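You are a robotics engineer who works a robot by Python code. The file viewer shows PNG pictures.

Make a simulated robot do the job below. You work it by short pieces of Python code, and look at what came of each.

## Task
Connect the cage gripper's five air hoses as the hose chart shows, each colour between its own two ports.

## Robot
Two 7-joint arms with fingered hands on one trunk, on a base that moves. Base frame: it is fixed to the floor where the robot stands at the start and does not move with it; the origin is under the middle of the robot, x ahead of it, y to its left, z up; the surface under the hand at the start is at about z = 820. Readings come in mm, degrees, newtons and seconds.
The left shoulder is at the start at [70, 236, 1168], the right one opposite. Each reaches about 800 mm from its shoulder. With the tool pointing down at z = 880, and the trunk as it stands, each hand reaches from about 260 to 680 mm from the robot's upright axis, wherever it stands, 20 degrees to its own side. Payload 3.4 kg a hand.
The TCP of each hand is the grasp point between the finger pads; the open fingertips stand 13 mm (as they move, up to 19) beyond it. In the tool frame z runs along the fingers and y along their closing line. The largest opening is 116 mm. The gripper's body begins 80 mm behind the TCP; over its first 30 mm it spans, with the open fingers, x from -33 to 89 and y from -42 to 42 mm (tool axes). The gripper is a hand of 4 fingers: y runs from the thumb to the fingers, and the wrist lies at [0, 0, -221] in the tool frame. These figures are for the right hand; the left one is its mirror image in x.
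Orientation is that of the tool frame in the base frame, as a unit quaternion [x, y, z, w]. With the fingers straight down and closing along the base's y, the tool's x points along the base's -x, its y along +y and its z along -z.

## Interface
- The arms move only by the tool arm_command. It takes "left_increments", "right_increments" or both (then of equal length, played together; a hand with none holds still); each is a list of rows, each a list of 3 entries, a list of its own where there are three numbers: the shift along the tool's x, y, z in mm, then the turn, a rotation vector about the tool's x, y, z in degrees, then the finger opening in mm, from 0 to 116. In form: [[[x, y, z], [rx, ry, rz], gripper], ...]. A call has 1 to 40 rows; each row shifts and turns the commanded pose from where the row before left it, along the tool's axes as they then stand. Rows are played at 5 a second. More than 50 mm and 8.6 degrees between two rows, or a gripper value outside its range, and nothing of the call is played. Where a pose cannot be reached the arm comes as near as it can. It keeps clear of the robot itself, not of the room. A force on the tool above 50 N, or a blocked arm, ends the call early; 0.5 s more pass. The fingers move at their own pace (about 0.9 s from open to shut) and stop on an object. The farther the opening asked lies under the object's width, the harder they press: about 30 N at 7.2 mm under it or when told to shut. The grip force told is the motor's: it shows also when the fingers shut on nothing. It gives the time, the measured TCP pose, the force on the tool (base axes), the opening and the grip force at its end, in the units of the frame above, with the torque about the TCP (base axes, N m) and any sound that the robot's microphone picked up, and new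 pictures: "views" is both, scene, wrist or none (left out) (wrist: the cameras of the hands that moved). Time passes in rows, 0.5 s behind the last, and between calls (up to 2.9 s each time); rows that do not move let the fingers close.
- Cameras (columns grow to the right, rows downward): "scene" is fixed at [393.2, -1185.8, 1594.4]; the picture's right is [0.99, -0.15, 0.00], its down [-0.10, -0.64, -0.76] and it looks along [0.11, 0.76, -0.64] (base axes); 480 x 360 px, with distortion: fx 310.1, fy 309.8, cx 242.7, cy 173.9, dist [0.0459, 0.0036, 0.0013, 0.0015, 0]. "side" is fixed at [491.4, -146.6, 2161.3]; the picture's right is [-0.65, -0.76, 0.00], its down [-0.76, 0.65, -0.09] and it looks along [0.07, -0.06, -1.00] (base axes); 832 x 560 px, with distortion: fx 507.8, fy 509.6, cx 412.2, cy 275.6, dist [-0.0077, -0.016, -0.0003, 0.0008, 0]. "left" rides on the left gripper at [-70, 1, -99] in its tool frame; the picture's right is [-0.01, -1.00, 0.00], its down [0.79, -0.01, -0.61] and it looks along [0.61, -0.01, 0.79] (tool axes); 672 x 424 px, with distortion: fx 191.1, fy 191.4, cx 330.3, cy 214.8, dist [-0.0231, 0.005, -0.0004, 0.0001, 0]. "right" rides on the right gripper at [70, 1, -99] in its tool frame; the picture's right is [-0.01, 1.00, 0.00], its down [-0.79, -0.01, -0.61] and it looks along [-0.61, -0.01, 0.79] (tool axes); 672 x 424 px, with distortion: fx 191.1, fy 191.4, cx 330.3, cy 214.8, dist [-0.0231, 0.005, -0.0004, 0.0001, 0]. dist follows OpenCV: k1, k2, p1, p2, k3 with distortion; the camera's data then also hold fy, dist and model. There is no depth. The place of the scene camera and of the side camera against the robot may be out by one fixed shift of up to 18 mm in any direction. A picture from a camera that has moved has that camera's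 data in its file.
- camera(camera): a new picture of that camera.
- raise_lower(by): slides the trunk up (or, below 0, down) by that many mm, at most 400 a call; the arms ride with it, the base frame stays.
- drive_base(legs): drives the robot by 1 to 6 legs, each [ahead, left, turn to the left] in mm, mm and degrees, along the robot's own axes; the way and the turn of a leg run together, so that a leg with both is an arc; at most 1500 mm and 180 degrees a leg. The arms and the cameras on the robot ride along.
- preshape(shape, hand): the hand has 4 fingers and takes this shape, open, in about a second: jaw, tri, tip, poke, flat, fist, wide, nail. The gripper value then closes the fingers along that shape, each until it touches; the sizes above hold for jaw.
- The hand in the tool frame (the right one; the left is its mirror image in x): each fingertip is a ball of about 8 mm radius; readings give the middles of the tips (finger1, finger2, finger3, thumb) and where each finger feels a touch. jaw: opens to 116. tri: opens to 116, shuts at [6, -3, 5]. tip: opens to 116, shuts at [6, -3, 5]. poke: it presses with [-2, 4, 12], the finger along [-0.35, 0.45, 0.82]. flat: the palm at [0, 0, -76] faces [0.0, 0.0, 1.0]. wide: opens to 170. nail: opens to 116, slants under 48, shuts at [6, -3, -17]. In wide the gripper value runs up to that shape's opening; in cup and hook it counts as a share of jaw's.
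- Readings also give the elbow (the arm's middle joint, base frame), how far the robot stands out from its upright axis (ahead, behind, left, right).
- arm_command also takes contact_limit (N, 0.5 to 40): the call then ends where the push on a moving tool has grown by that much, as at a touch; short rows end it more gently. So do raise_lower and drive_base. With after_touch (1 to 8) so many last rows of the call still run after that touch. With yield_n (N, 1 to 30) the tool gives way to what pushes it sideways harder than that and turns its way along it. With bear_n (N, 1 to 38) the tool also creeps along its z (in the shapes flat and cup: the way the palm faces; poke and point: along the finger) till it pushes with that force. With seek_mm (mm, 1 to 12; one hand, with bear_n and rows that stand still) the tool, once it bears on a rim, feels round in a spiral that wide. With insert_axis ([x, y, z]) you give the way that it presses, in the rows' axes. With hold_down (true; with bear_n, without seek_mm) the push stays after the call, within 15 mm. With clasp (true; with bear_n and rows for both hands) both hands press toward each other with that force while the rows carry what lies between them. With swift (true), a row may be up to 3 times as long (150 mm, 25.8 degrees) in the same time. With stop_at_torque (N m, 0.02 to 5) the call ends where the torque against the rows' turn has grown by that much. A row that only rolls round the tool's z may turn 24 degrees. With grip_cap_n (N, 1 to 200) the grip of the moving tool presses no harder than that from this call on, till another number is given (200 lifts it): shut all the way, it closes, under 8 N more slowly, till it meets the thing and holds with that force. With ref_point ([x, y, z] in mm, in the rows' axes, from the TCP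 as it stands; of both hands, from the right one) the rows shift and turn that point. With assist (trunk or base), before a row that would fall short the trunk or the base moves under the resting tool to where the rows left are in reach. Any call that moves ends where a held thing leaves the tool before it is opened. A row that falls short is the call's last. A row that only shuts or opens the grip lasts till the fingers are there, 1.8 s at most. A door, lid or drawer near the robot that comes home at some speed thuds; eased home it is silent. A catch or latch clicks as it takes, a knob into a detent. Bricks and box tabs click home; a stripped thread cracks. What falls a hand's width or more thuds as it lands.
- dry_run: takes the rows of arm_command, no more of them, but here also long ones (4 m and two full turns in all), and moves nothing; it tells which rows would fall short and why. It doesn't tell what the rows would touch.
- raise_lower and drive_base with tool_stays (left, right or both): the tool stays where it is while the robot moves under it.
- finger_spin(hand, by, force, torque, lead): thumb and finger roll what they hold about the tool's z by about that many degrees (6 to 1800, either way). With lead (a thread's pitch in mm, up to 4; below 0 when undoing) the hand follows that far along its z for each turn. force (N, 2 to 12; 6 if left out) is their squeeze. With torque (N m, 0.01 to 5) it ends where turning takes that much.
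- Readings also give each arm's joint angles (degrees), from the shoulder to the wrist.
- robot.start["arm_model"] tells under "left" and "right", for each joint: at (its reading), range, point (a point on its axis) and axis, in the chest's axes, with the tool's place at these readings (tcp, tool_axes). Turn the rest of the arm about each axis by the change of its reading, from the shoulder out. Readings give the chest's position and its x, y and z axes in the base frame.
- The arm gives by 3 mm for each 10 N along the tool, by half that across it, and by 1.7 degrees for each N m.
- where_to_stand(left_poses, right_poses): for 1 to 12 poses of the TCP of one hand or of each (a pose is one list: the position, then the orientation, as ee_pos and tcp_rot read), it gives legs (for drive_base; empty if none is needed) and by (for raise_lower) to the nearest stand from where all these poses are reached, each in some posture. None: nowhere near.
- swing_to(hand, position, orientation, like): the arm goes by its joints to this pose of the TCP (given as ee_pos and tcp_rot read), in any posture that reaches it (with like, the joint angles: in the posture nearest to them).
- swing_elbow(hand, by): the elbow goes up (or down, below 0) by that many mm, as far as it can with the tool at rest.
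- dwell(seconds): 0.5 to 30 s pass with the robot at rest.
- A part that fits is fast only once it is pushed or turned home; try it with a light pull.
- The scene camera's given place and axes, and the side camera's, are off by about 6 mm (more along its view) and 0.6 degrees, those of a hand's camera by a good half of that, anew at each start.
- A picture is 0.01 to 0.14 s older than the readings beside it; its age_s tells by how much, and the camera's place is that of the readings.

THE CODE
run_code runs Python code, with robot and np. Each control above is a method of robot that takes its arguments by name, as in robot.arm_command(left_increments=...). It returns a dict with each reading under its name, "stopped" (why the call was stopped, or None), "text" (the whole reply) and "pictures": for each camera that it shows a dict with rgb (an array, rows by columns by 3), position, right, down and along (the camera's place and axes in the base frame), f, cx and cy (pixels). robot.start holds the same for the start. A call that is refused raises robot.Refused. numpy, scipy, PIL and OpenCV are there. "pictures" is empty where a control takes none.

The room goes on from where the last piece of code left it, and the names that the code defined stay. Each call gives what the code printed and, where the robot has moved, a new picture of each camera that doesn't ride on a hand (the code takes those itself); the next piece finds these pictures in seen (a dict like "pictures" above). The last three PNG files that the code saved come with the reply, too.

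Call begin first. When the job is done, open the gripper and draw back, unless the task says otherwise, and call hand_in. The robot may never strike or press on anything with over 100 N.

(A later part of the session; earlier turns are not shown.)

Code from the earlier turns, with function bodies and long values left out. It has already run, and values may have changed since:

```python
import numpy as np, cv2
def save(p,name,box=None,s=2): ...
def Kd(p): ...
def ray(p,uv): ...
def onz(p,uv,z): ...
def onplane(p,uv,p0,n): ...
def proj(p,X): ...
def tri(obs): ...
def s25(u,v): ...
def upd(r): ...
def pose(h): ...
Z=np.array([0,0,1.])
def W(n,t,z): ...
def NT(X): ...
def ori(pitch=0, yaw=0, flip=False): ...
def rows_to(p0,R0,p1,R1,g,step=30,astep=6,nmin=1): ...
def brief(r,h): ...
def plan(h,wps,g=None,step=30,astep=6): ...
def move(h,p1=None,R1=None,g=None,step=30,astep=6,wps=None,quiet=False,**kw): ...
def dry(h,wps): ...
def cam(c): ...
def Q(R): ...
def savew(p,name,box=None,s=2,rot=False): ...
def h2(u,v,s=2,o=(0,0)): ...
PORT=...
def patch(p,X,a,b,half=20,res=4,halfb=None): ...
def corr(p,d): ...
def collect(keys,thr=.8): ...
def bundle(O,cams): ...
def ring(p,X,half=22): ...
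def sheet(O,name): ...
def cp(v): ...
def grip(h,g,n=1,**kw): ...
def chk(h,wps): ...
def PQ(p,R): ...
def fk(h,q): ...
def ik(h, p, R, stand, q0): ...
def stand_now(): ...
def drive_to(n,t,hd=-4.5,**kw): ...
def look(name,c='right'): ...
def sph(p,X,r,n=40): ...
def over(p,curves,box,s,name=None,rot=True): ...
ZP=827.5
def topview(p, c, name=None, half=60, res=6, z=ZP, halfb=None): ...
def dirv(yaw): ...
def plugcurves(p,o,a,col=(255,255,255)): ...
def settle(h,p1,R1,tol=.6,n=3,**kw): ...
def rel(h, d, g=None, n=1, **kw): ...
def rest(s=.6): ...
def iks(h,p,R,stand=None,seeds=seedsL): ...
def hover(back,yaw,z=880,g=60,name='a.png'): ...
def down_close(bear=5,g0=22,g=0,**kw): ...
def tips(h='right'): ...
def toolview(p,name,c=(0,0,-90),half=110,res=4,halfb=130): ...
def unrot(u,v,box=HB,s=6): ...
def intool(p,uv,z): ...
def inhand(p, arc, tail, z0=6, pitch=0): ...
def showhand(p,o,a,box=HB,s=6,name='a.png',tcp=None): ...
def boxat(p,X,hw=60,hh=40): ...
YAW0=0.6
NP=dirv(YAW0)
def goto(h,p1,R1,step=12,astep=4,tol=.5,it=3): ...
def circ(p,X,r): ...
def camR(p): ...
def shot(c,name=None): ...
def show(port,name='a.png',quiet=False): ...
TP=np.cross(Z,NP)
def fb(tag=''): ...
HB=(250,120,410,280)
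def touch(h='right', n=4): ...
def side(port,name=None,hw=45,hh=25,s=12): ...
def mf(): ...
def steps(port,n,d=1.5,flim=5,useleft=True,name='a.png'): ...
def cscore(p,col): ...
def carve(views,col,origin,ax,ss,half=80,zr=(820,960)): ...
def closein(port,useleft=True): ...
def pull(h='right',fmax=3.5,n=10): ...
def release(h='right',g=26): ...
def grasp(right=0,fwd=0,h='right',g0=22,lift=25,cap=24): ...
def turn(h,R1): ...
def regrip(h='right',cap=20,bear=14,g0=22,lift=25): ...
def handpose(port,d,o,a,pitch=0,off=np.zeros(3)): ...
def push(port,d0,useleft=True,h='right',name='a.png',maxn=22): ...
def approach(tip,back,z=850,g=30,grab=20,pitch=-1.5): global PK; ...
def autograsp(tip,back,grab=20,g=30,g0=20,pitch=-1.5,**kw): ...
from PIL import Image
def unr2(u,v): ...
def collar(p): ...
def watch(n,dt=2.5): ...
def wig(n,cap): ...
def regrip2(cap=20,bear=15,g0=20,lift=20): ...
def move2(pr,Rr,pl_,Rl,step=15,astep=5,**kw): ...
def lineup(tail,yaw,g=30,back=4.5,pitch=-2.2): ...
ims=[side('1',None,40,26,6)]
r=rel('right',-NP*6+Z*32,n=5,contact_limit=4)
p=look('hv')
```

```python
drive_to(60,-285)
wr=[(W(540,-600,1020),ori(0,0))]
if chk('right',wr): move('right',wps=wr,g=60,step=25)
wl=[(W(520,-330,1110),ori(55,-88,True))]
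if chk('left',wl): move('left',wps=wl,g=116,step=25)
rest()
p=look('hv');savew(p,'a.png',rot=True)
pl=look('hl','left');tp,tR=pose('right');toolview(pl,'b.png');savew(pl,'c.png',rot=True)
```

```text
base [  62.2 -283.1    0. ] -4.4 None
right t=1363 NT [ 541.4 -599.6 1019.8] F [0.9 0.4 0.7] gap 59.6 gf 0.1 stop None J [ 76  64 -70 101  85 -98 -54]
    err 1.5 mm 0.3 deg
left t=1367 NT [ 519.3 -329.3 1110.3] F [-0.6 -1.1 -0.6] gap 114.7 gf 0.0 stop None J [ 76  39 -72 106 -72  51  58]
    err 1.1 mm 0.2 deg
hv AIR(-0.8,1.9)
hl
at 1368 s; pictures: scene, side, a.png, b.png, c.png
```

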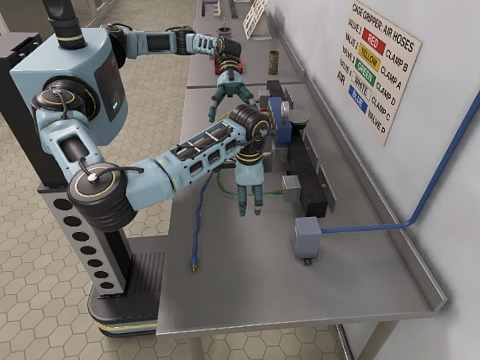

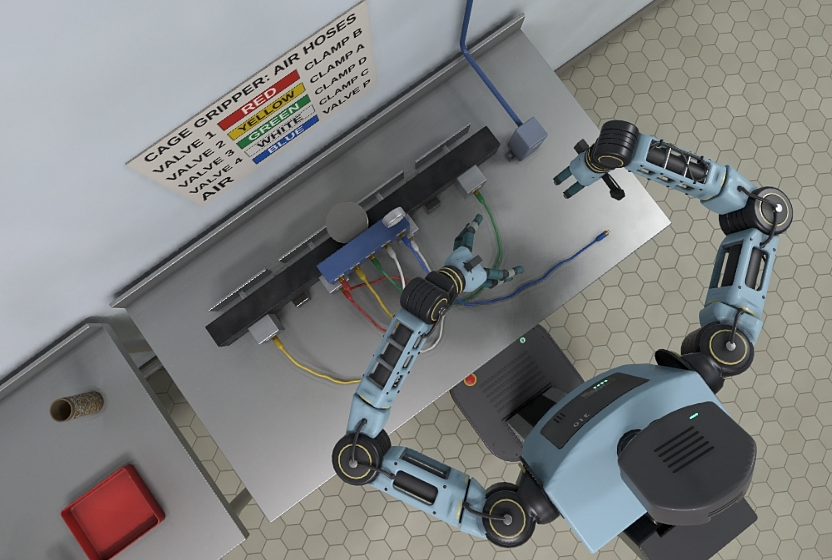

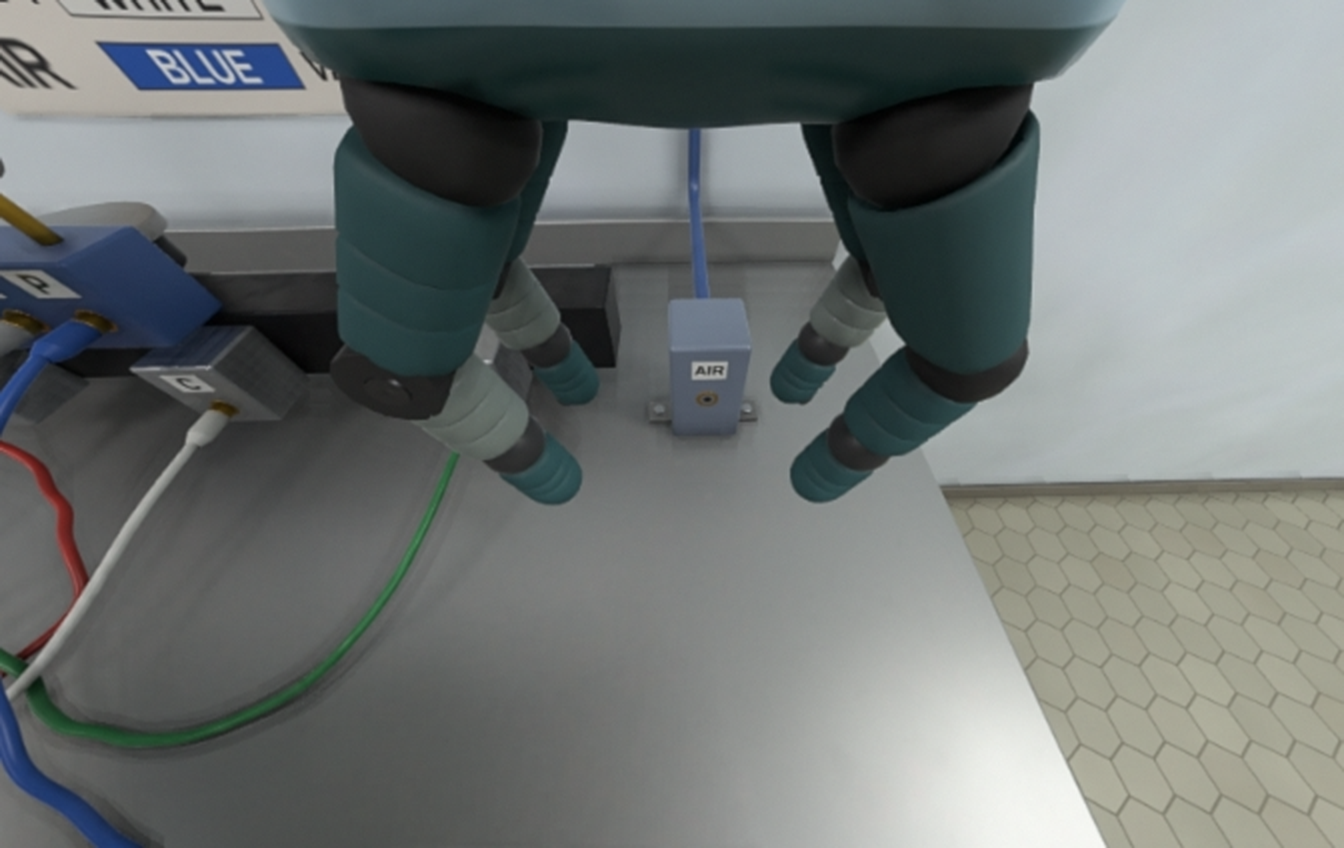

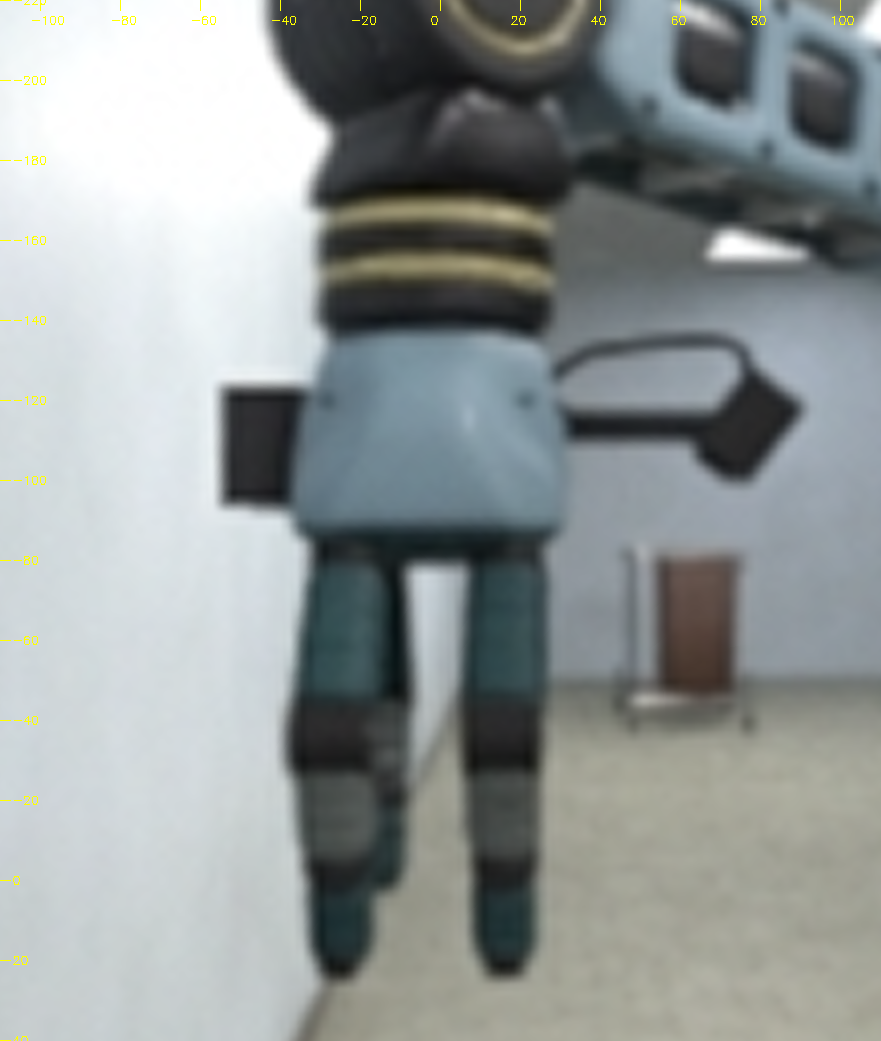

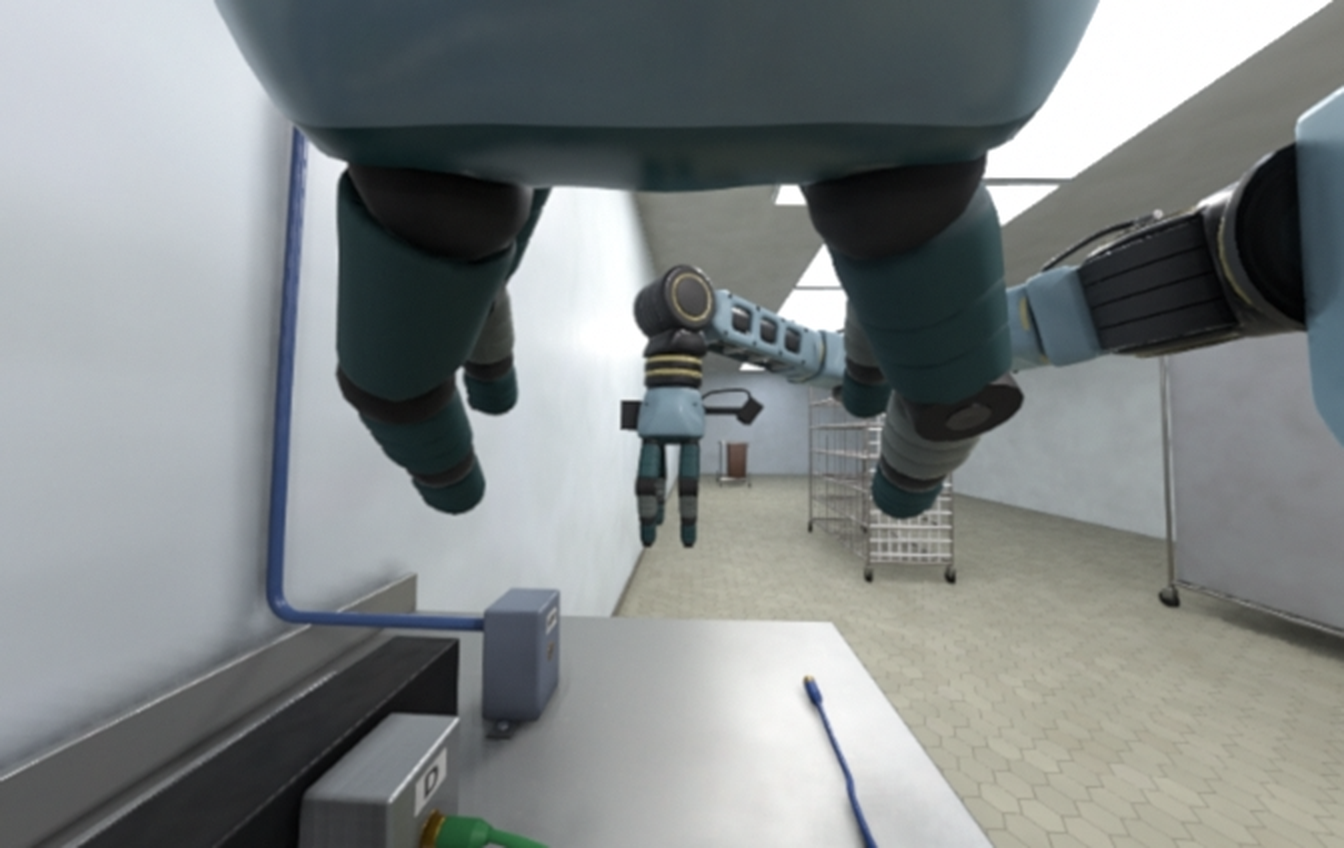

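```python
print('AIR top',NT(onplane(p,unr2(710,349),PORT['AIR'],NP)))
A_=NT(onz(pl,unr2(808,676),ZP));B_=NT(onz(pl,unr2(818,703),ZP));print(A_,B_)
move('left',W(520,-250,1110),ori(45,-75,True),quiet=True)
wr=[(W(450,-620,990),ori(0,-50)),(W(B_[0]+2,B_[1],940),ori(0,-88)),(W(B_[0]+2,B_[1],893),ori(0,-88))]
if chk('right',wr):
    move('right',wps=wr,g=44,step=22);rest();p=look('hv');topview(p,W(B_[0],B_[1]-15,0),'a.png',60,7)
```

```text
AIR top [ 669.2 -617.5  932.7]
[ 384.2 -670.9  827.5] [ 386.3 -625.6  827.5]
right t=1374 NT [ 389.  -627.3  893.6] F [ 0.2 -0.4  0.9] gap 44.3 gf 0.1 stop None J [ 54  92 -78 130  74 -71  39]
    err 1.9 mm 0.3 deg
hv
at 1374 s; pictures: scene, side, a.png
```

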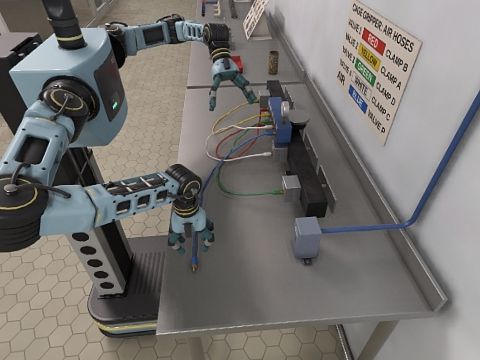

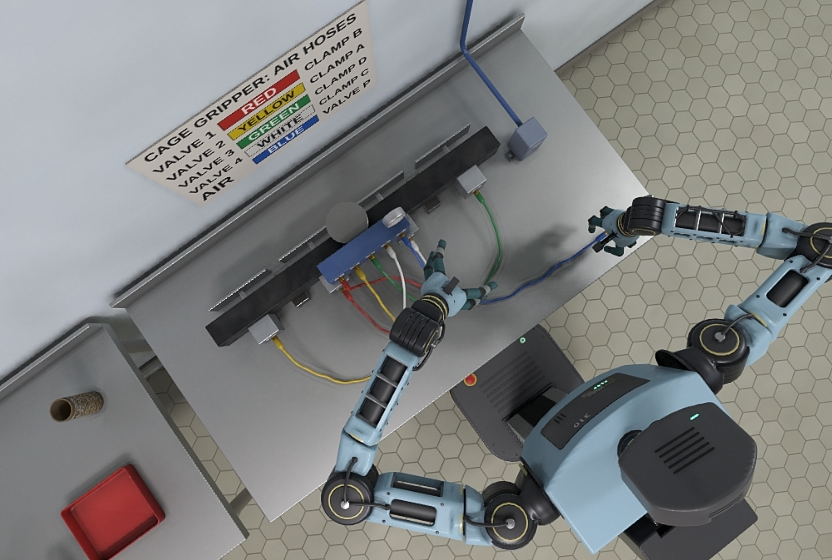

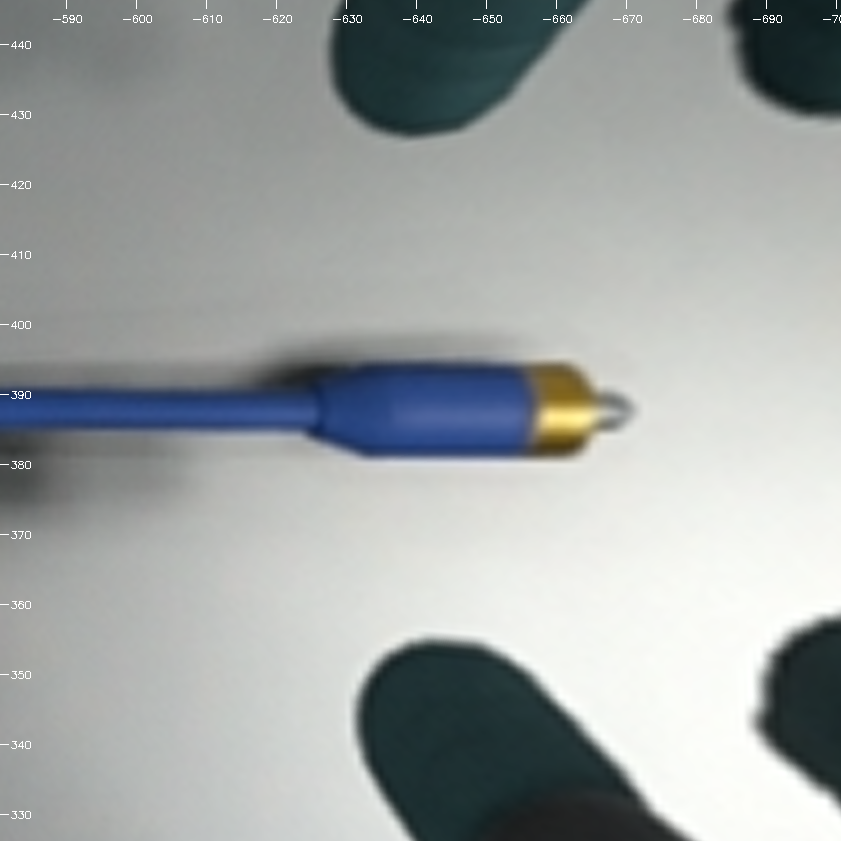

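```python
p=lineup((388,-625.5),-90,g=28,back=4)
```

```text
g2 
right t=1377 NT [ 389.3 -621.4  836. ] F [-0.3 -0.2  0.4] gap 27.7 gf 0.0 stop None J [ 48  86 -82 123  69 -62  42]
right t=1383 NT [ 390.3 -620.4  833.5] F [ 0.9 -0.3  2.4] gap 0.0 gf 7.9 stop None J [ 48  86 -82 123  69 -62  42]
   > right_touch: [[14.1, 9.7, 15.2], [-19.2, 7.8, 6.9], [-18.6, -7.1, 4.6], -]
g2
at 1385 s; pictures: scene, side, a.png, b.png
```

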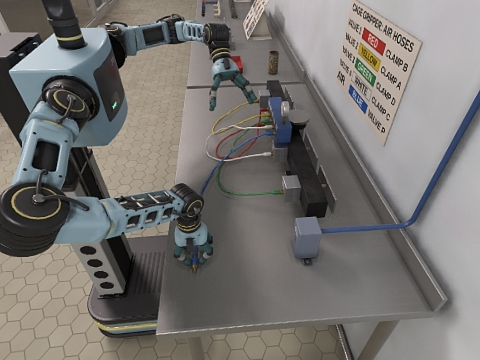

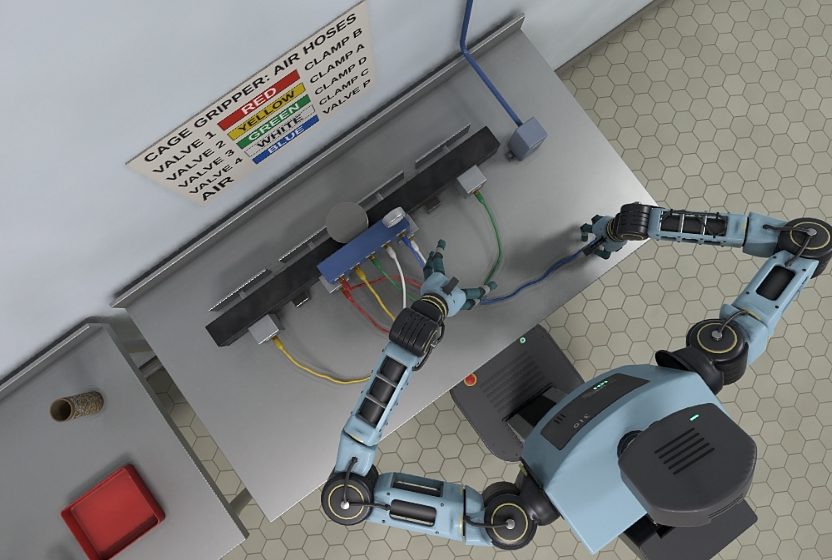

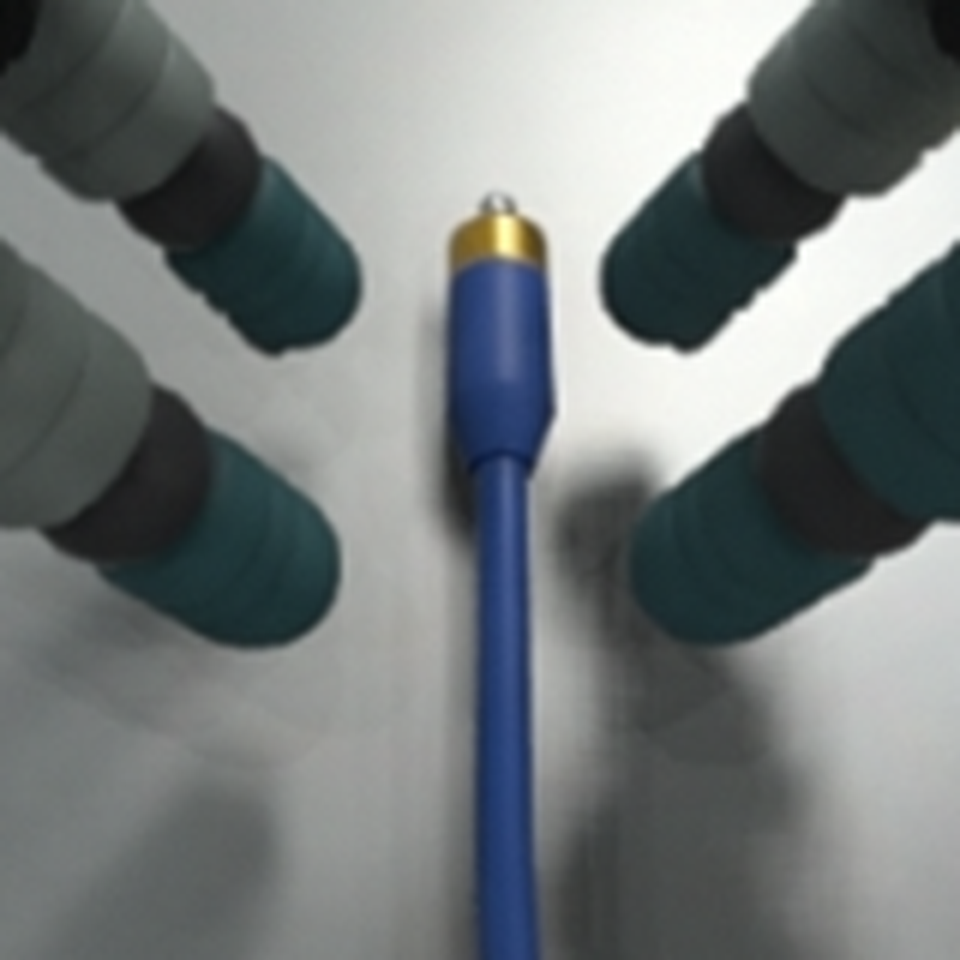

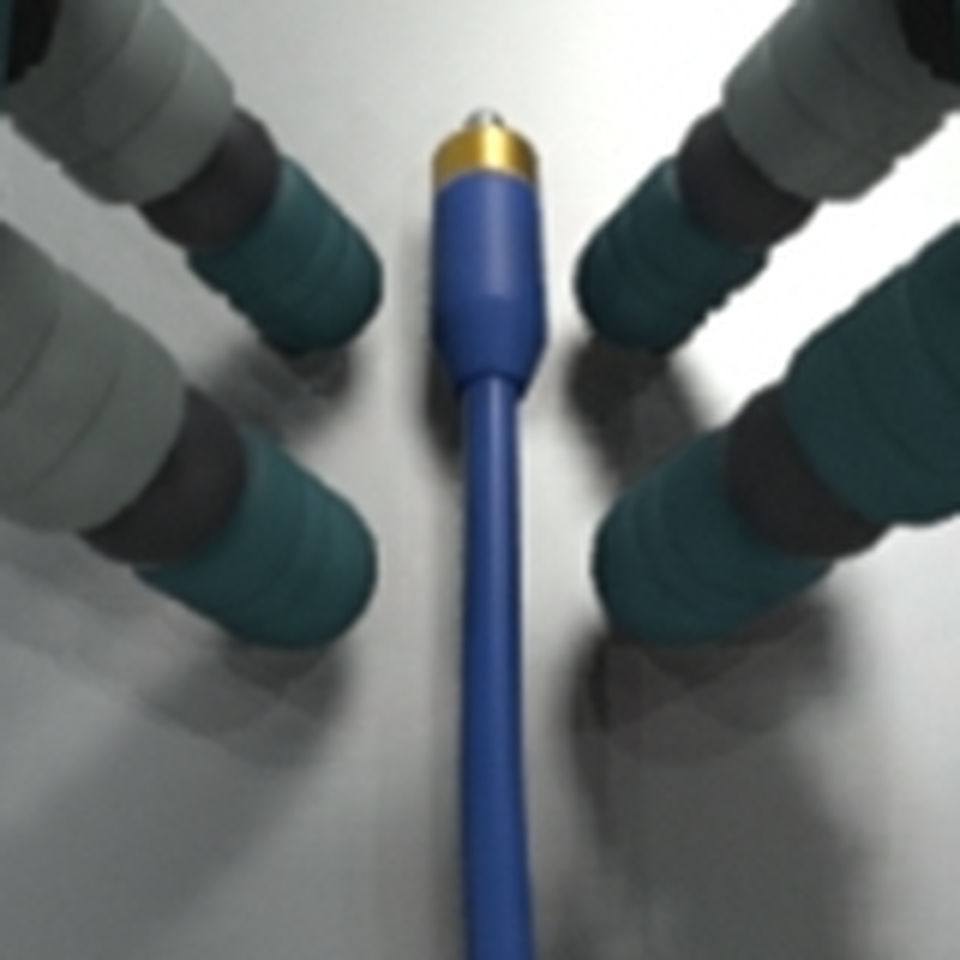

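```python
p=regrip2(lift=20)
```

```text
right t=1387 NT [ 389.7 -620.8  834.8] F [-1.4 -0.6 15.3] gap 20.8 gf 0.1 stop None J [ 48  86 -82 123  68 -63  42]
   > right_touch: [-, [-23.3, 19.9, 14.5], [-22.5, -19.3, 14.6], -]
right t=1389 NT [ 390.1 -621.3  832.5] F [ 3.8 -1.7 14.4] gap 9.4 gf 10.1 stop None J [ 47  86 -82 123  68 -62  43]
   > right_touch: [-, [-21.3, 10.4, 8.6], [-19.9, -7.7, 5.9], -]
   tips [[18.9, 9.0, 3.6], [-18.4, 13.3, 3.1], [-19.3, -12.1, 4.3], [18.6, -9.4, 4.2]] touch ['right_touch: [-, [-21.3, 10.4, 8.6], [-19.9, -7.7, 5.9], -]']
right t=1391 NT [ 389.7 -621.3  832.2] F [ 3.5 -1.1 14.2] gap 9.4 gf 20.0 stop None J [ 47  85 -82 123  67 -62  43]
   > right_touch: [-, [-20.1, 9.4, 7.0], [-18.3, -7.6, 4.7], [13.9, -8.5, 12.9]]
   tips [[18.7, 7.1, 2.6], [-19.7, 11.8, 2.7], [-18.6, -10.7, 3.1], [18.6, -9.4, 4.2]] touch ['right_touch: [-, [-20.1, 9.4, 7.0], [-18.3, -7.6, 4.7], [13.9, -8.5, 12.9]]']
z0 at front tips 4.8 pitch -1.3
   tips [[18.7, 7.1, 2.6], [-19.7, 11.8, 2.7], [-18.6, -10.7, 3.1], [18.6, -9.4, 4.2]] touch ['right_touch: [-, [-18.9, 7.0, 4.9], [-19.3, -6.2, 4.1], -]']
g5 
(array([474.2, 141.3]), np.float64(2197.4595908222454))
at 1392 s; pictures: scene, side, b.png
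```

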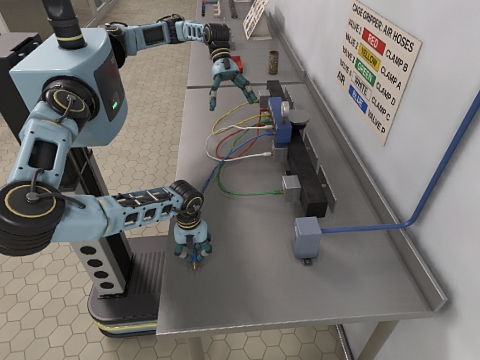

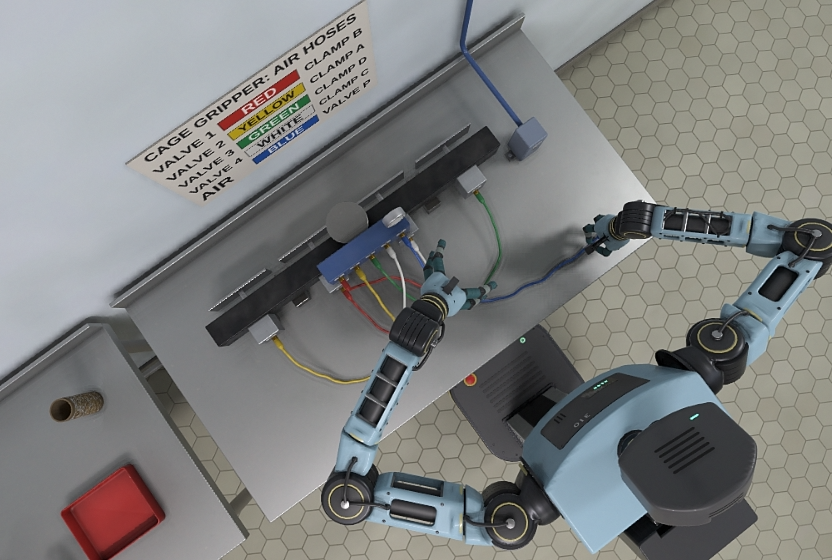

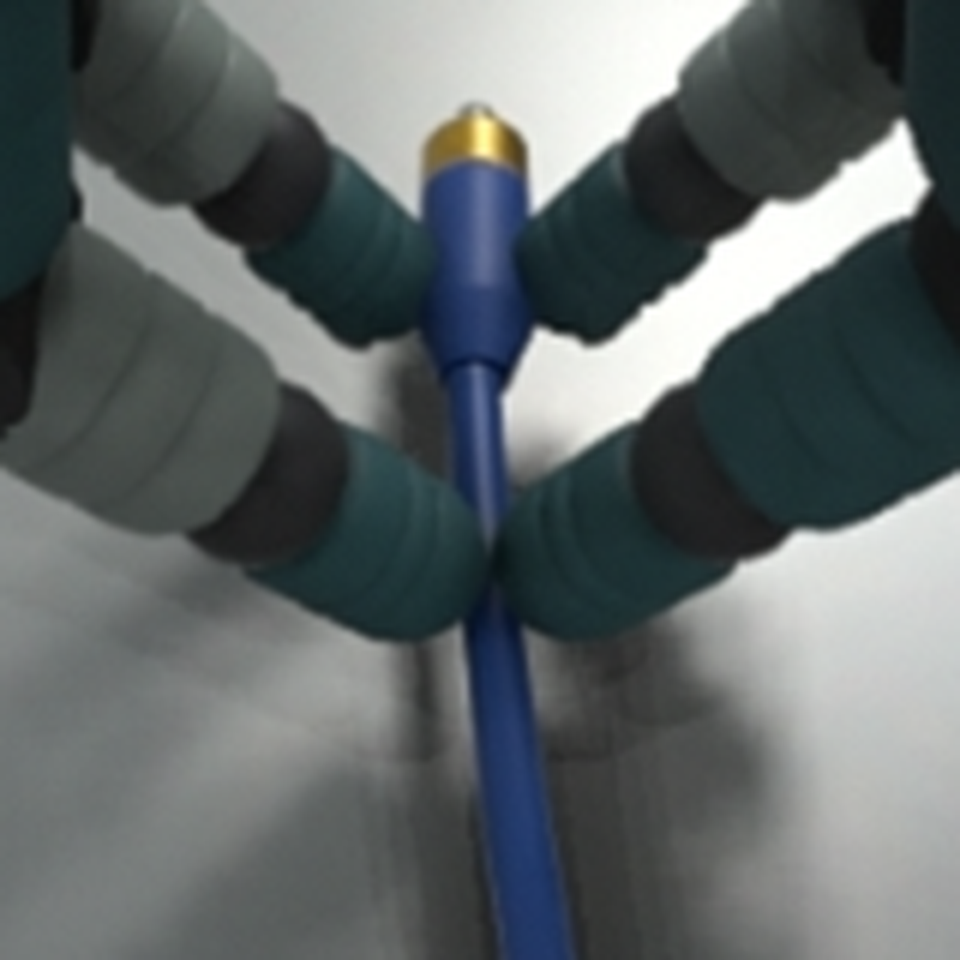

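```python
o,a=inhand(p,(474,112),(476,372),5.5,1.2);CURP='AIR'
w=[(W(435,-640,882),ori(-1.3,-65)),(W(515,-638,883),ori(-1.3,-28)),handpose('AIR',45,o,a,0.5)]
if chk('right',w):
    move('right',wps=w,step=16,astep=6)
    p=look('g5');over(p,[],HB,6,'b.png');print(collar(p));e=show('AIR','a.png');tips()
```

```text
front [-42.5   1.    5.1] tail [-7.5  0.9  5.9] len 35.0 yaw 0.0
right t=1396 NT [ 581.1 -618.   883.3] F [ 0.  -0.4 -0.8] gap 8.9 gf 19.8 stop None J [ 65  55 -76  81  77 -81 -64]
   > right_touch: [-, [-19.1, 6.4, 5.1], [-18.8, -6.0, 5.1], -]
    err 2.1 mm 0.4 deg
g5 AIR(-0.3,0.7)
(array([476.3, 146. ]), np.float64(2391.7032236601053))
cur AIR(-0.3,0.8)
pin tip - ring [-36.    2.4  -0.1] score 0.98 yaw 0.3 pitch 0.9
   tips [[18.7, 7.1, 2.6], [-19.7, 11.8, 2.7], [-18.6, -10.7, 3.1], [18.8, -9.1, 3.7]] touch ['right_touch: [-, [-19.1, 6.4, 5.1], [-18.8, -6.0, 5.1], -]']
at 1396 s; pictures: scene, side, b.png, a.png
```

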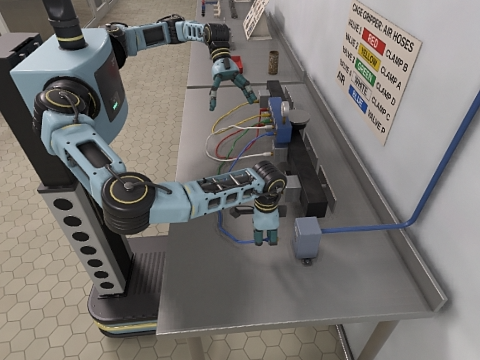

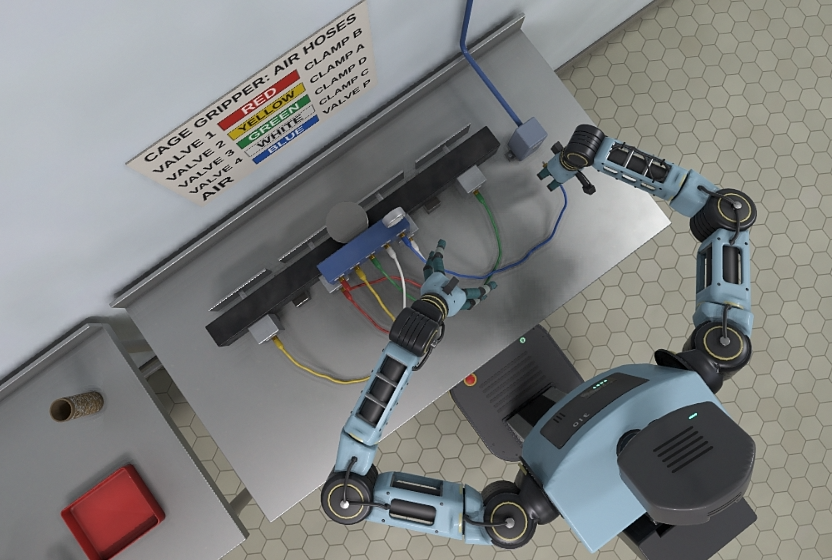

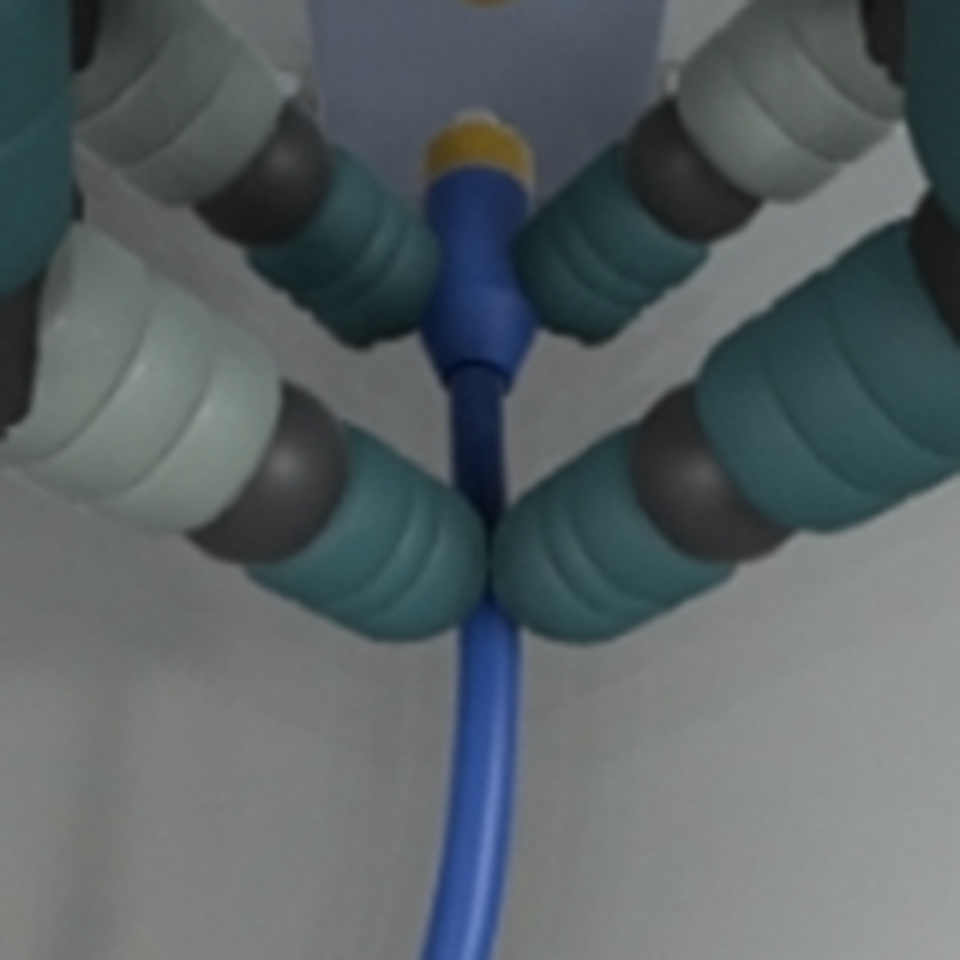

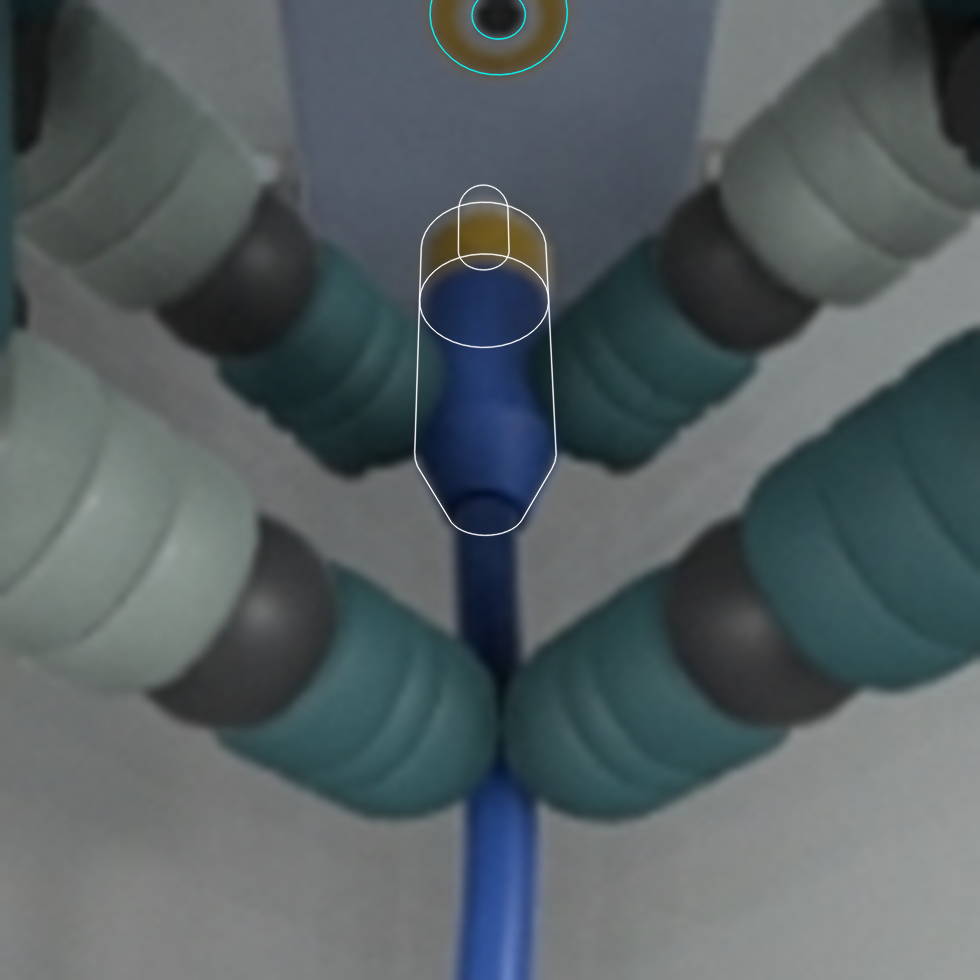

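```python
o,a=inhand(p,(478,118),(477,374),6.2,0.0)
turn('right',ori(0.3,YAW0+0.8))
e=closein('AIR',useleft=False)
```

```text
front [-42.7   0.5   6.2] tail [-7.5  0.8  6.2] len 35.2 yaw -0.6
cur AIR(-1.7,-0.4)
pin tip - ring [-35.8   2.3  -0.3] score 0.98 yaw 1.1 pitch 0.1
cur AIR(0.1,0.7)
pin tip - ring [-21.5   0.1  -0.8] score 0.98 yaw 1.1 pitch 0.1
cur AIR(-0.1,0.6)
pin tip - ring [-14.3   0.2  -0.9] score 0.98 yaw 1.2 pitch 0.1
F [-0.2 -0.  -0.1]
cur AIR(-2.2,0.6)
pin tip - ring [-3.  -0.6  0.1] score 0.84 yaw 1.1 pitch 0.2
at 1403 s; pictures: scene, side, a.png
```

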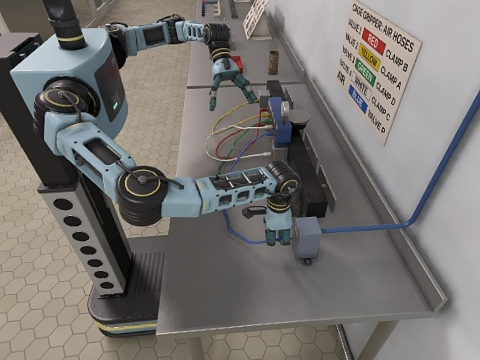

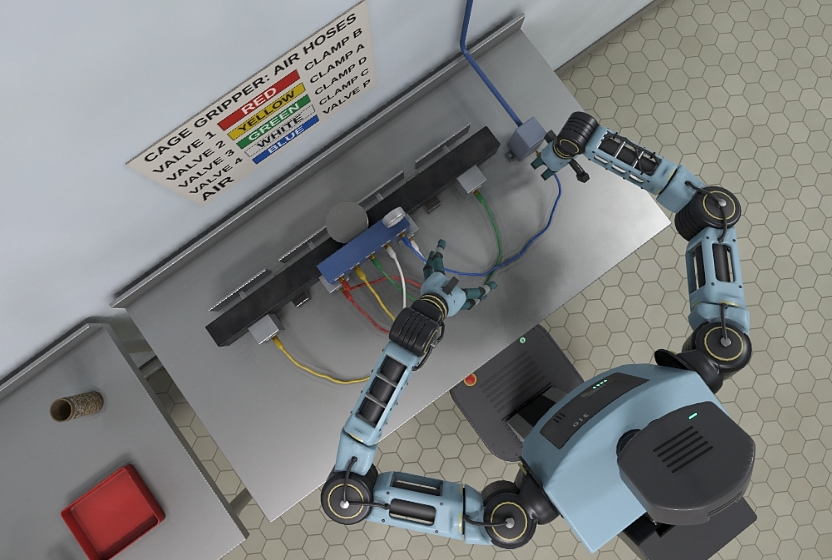

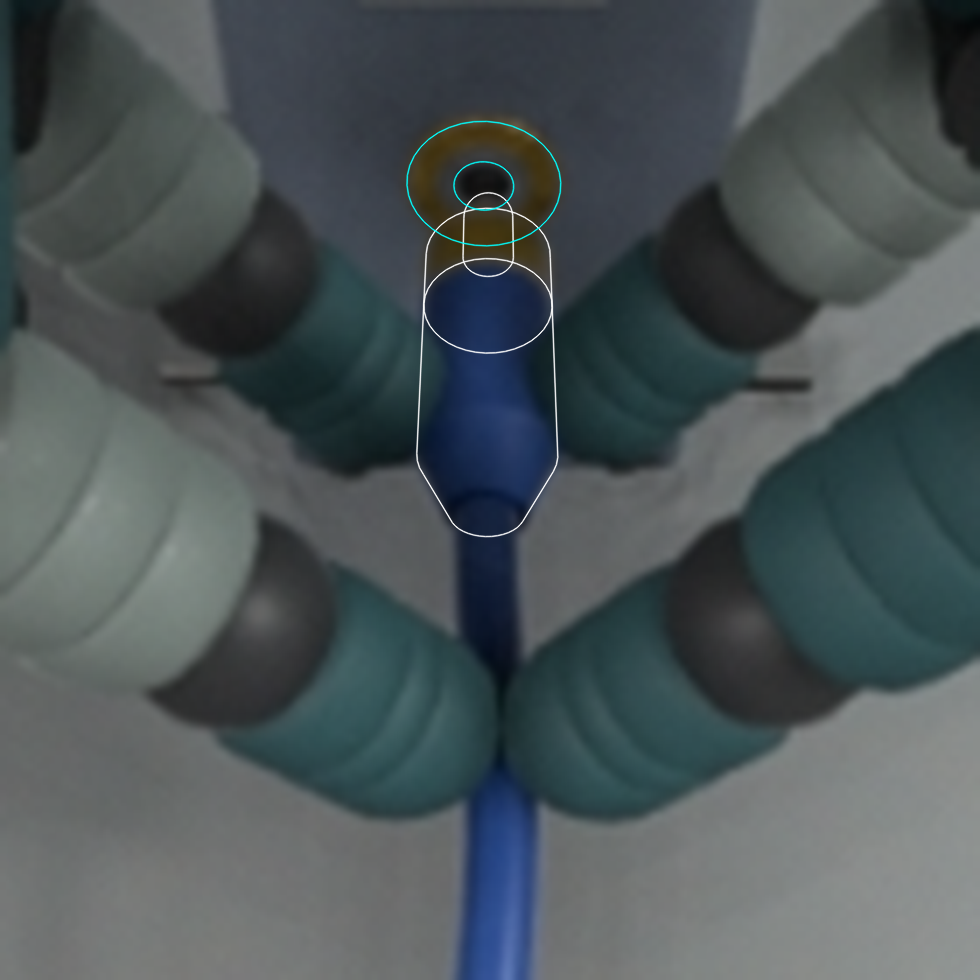

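```python
rel('right',Z*0.3+TP*0.2,n=1)
snap,d,F=push('AIR',-4.5)
```

```text
-2.5 [-0.2  0.4 -0.3] Tq [-0.0, 0.02, 0.0] same 1.00 []
-1.2 [-0.2  0.6 -0.4] Tq [0.01, -0.02, -0.02] same 1.00 []
0.1 [-0.  -0.2 -0.4] Tq [-0.0, 0.01, -0.02] same 1.00 []
1.4 [ 0.1  0.6 -0.2] Tq [0.03, 0.0, 0.0] same 1.00 []
2.7 [ 0.3 -0.5 -0.4] Tq [-0.01, 0.01, -0.01] same 1.00 []
4.0 [-1.7  0.5 -0.7] Tq [0.02, 0.05, 0.02] same 0.99 []
5.3 [-2.6 -0.1 -0.3] Tq [0.01, 0.04, -0.06] same 0.99 []
6.6 [-3.7  0.1 -0.6] Tq [-0.0, 0.01, -0.02] same 0.99 []
7.9 [-4.9  0.1  0.1] Tq [0.02, 0.03, 0.01] same 0.99 []
9.2 [-6.4  0.3  0.3] Tq [-0.01, 0.07, 0.02] same 0.99 []
10.5 [-8.4  0.1  0.7] Tq [0.01, 0.05, 0.01] same 0.99 []
11.8 [-10.9  -0.1   0.5] Tq [-0.01, 0.08, -0.03] same 0.99 []
13.1 [-12.3   0.4   0.8] Tq [0.0, 0.07, -0.01] same 0.99 []
14.4 [-8.4 -0.1  0.4] Tq [0.01, 0.01, 0.03] same 0.99 ['heard: snap']
15.7 [-10.3  -0.3   0.7] Tq [-0.0, 0.01, -0.01] same 0.98 []
17.0 [-12.2  -0.3   0.2] Tq [0.0, 0.11, -0.01] same 0.98 []
   tips [[18.7, 7.1, 2.6], [-19.2, 11.1, 3.2], [-18.6, -10.7, 3.1], [18.8, -9.1, 3.7]] touch ['right_touch: [-, [-17.9, 7.2, 4.6], [-19.2, -6.0, 3.7], -]']
at 1421 s; pictures: scene, side, a.png
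```

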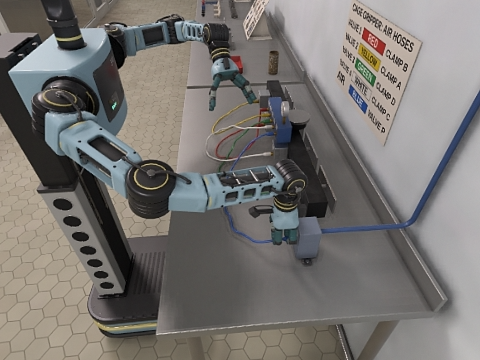

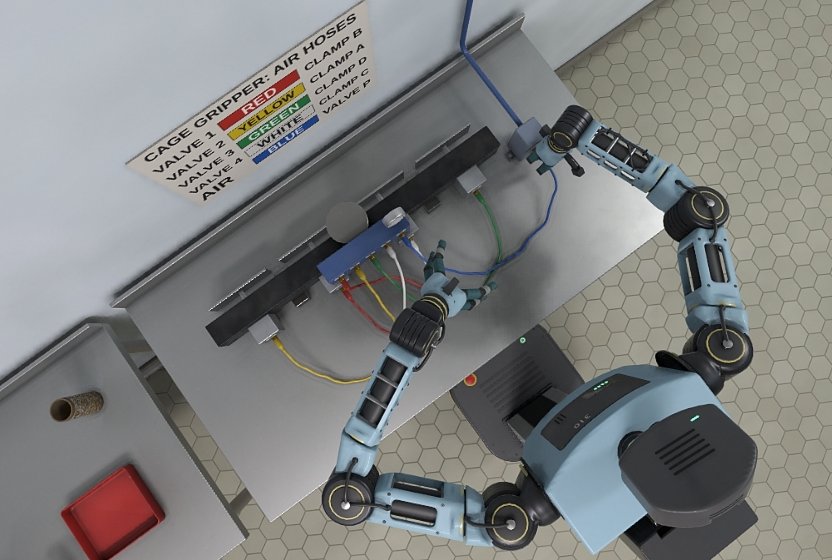

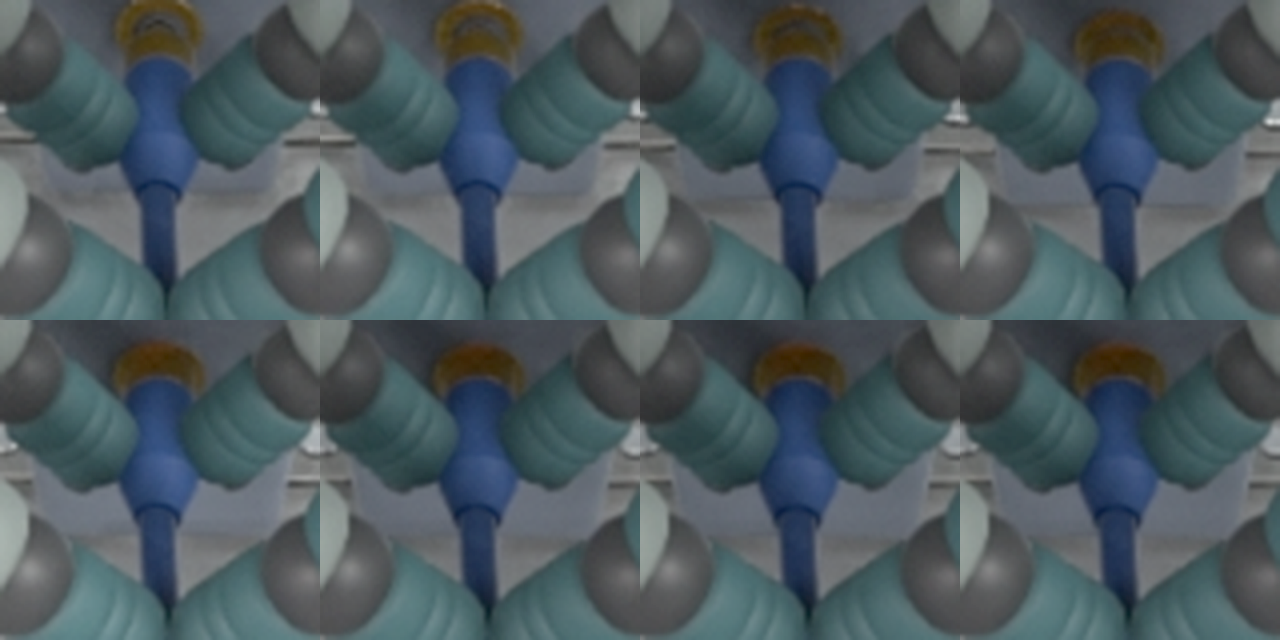

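```python
F=pull(n=7)
release(g=26)
move('right',wps=[(W(590,-618,990),ori(0,0))],quiet=True);grip('right',116,5);rest()
p=look('hv');savew(p,'a.png',rot=True)
move('left',W(500,-120,1090),ori(25,0,True),g=116,quiet=True);r=rest(2)
print([l for l in r['text'].split('\n') if l.startswith('heard')])
pl=look('hl','left');savew(pl,'b.png',rot=True)
```

```text
pull [-9.3 -0.4  0.1]; pull [-5.   0.2 -0.4]; pull [ 4.4  0.1 -1.9]; 
released F [ 0.8 -0.   0.3]
None
hv 
[]
hl
at 1437 s; pictures: scene, side, a.png, b.png
```

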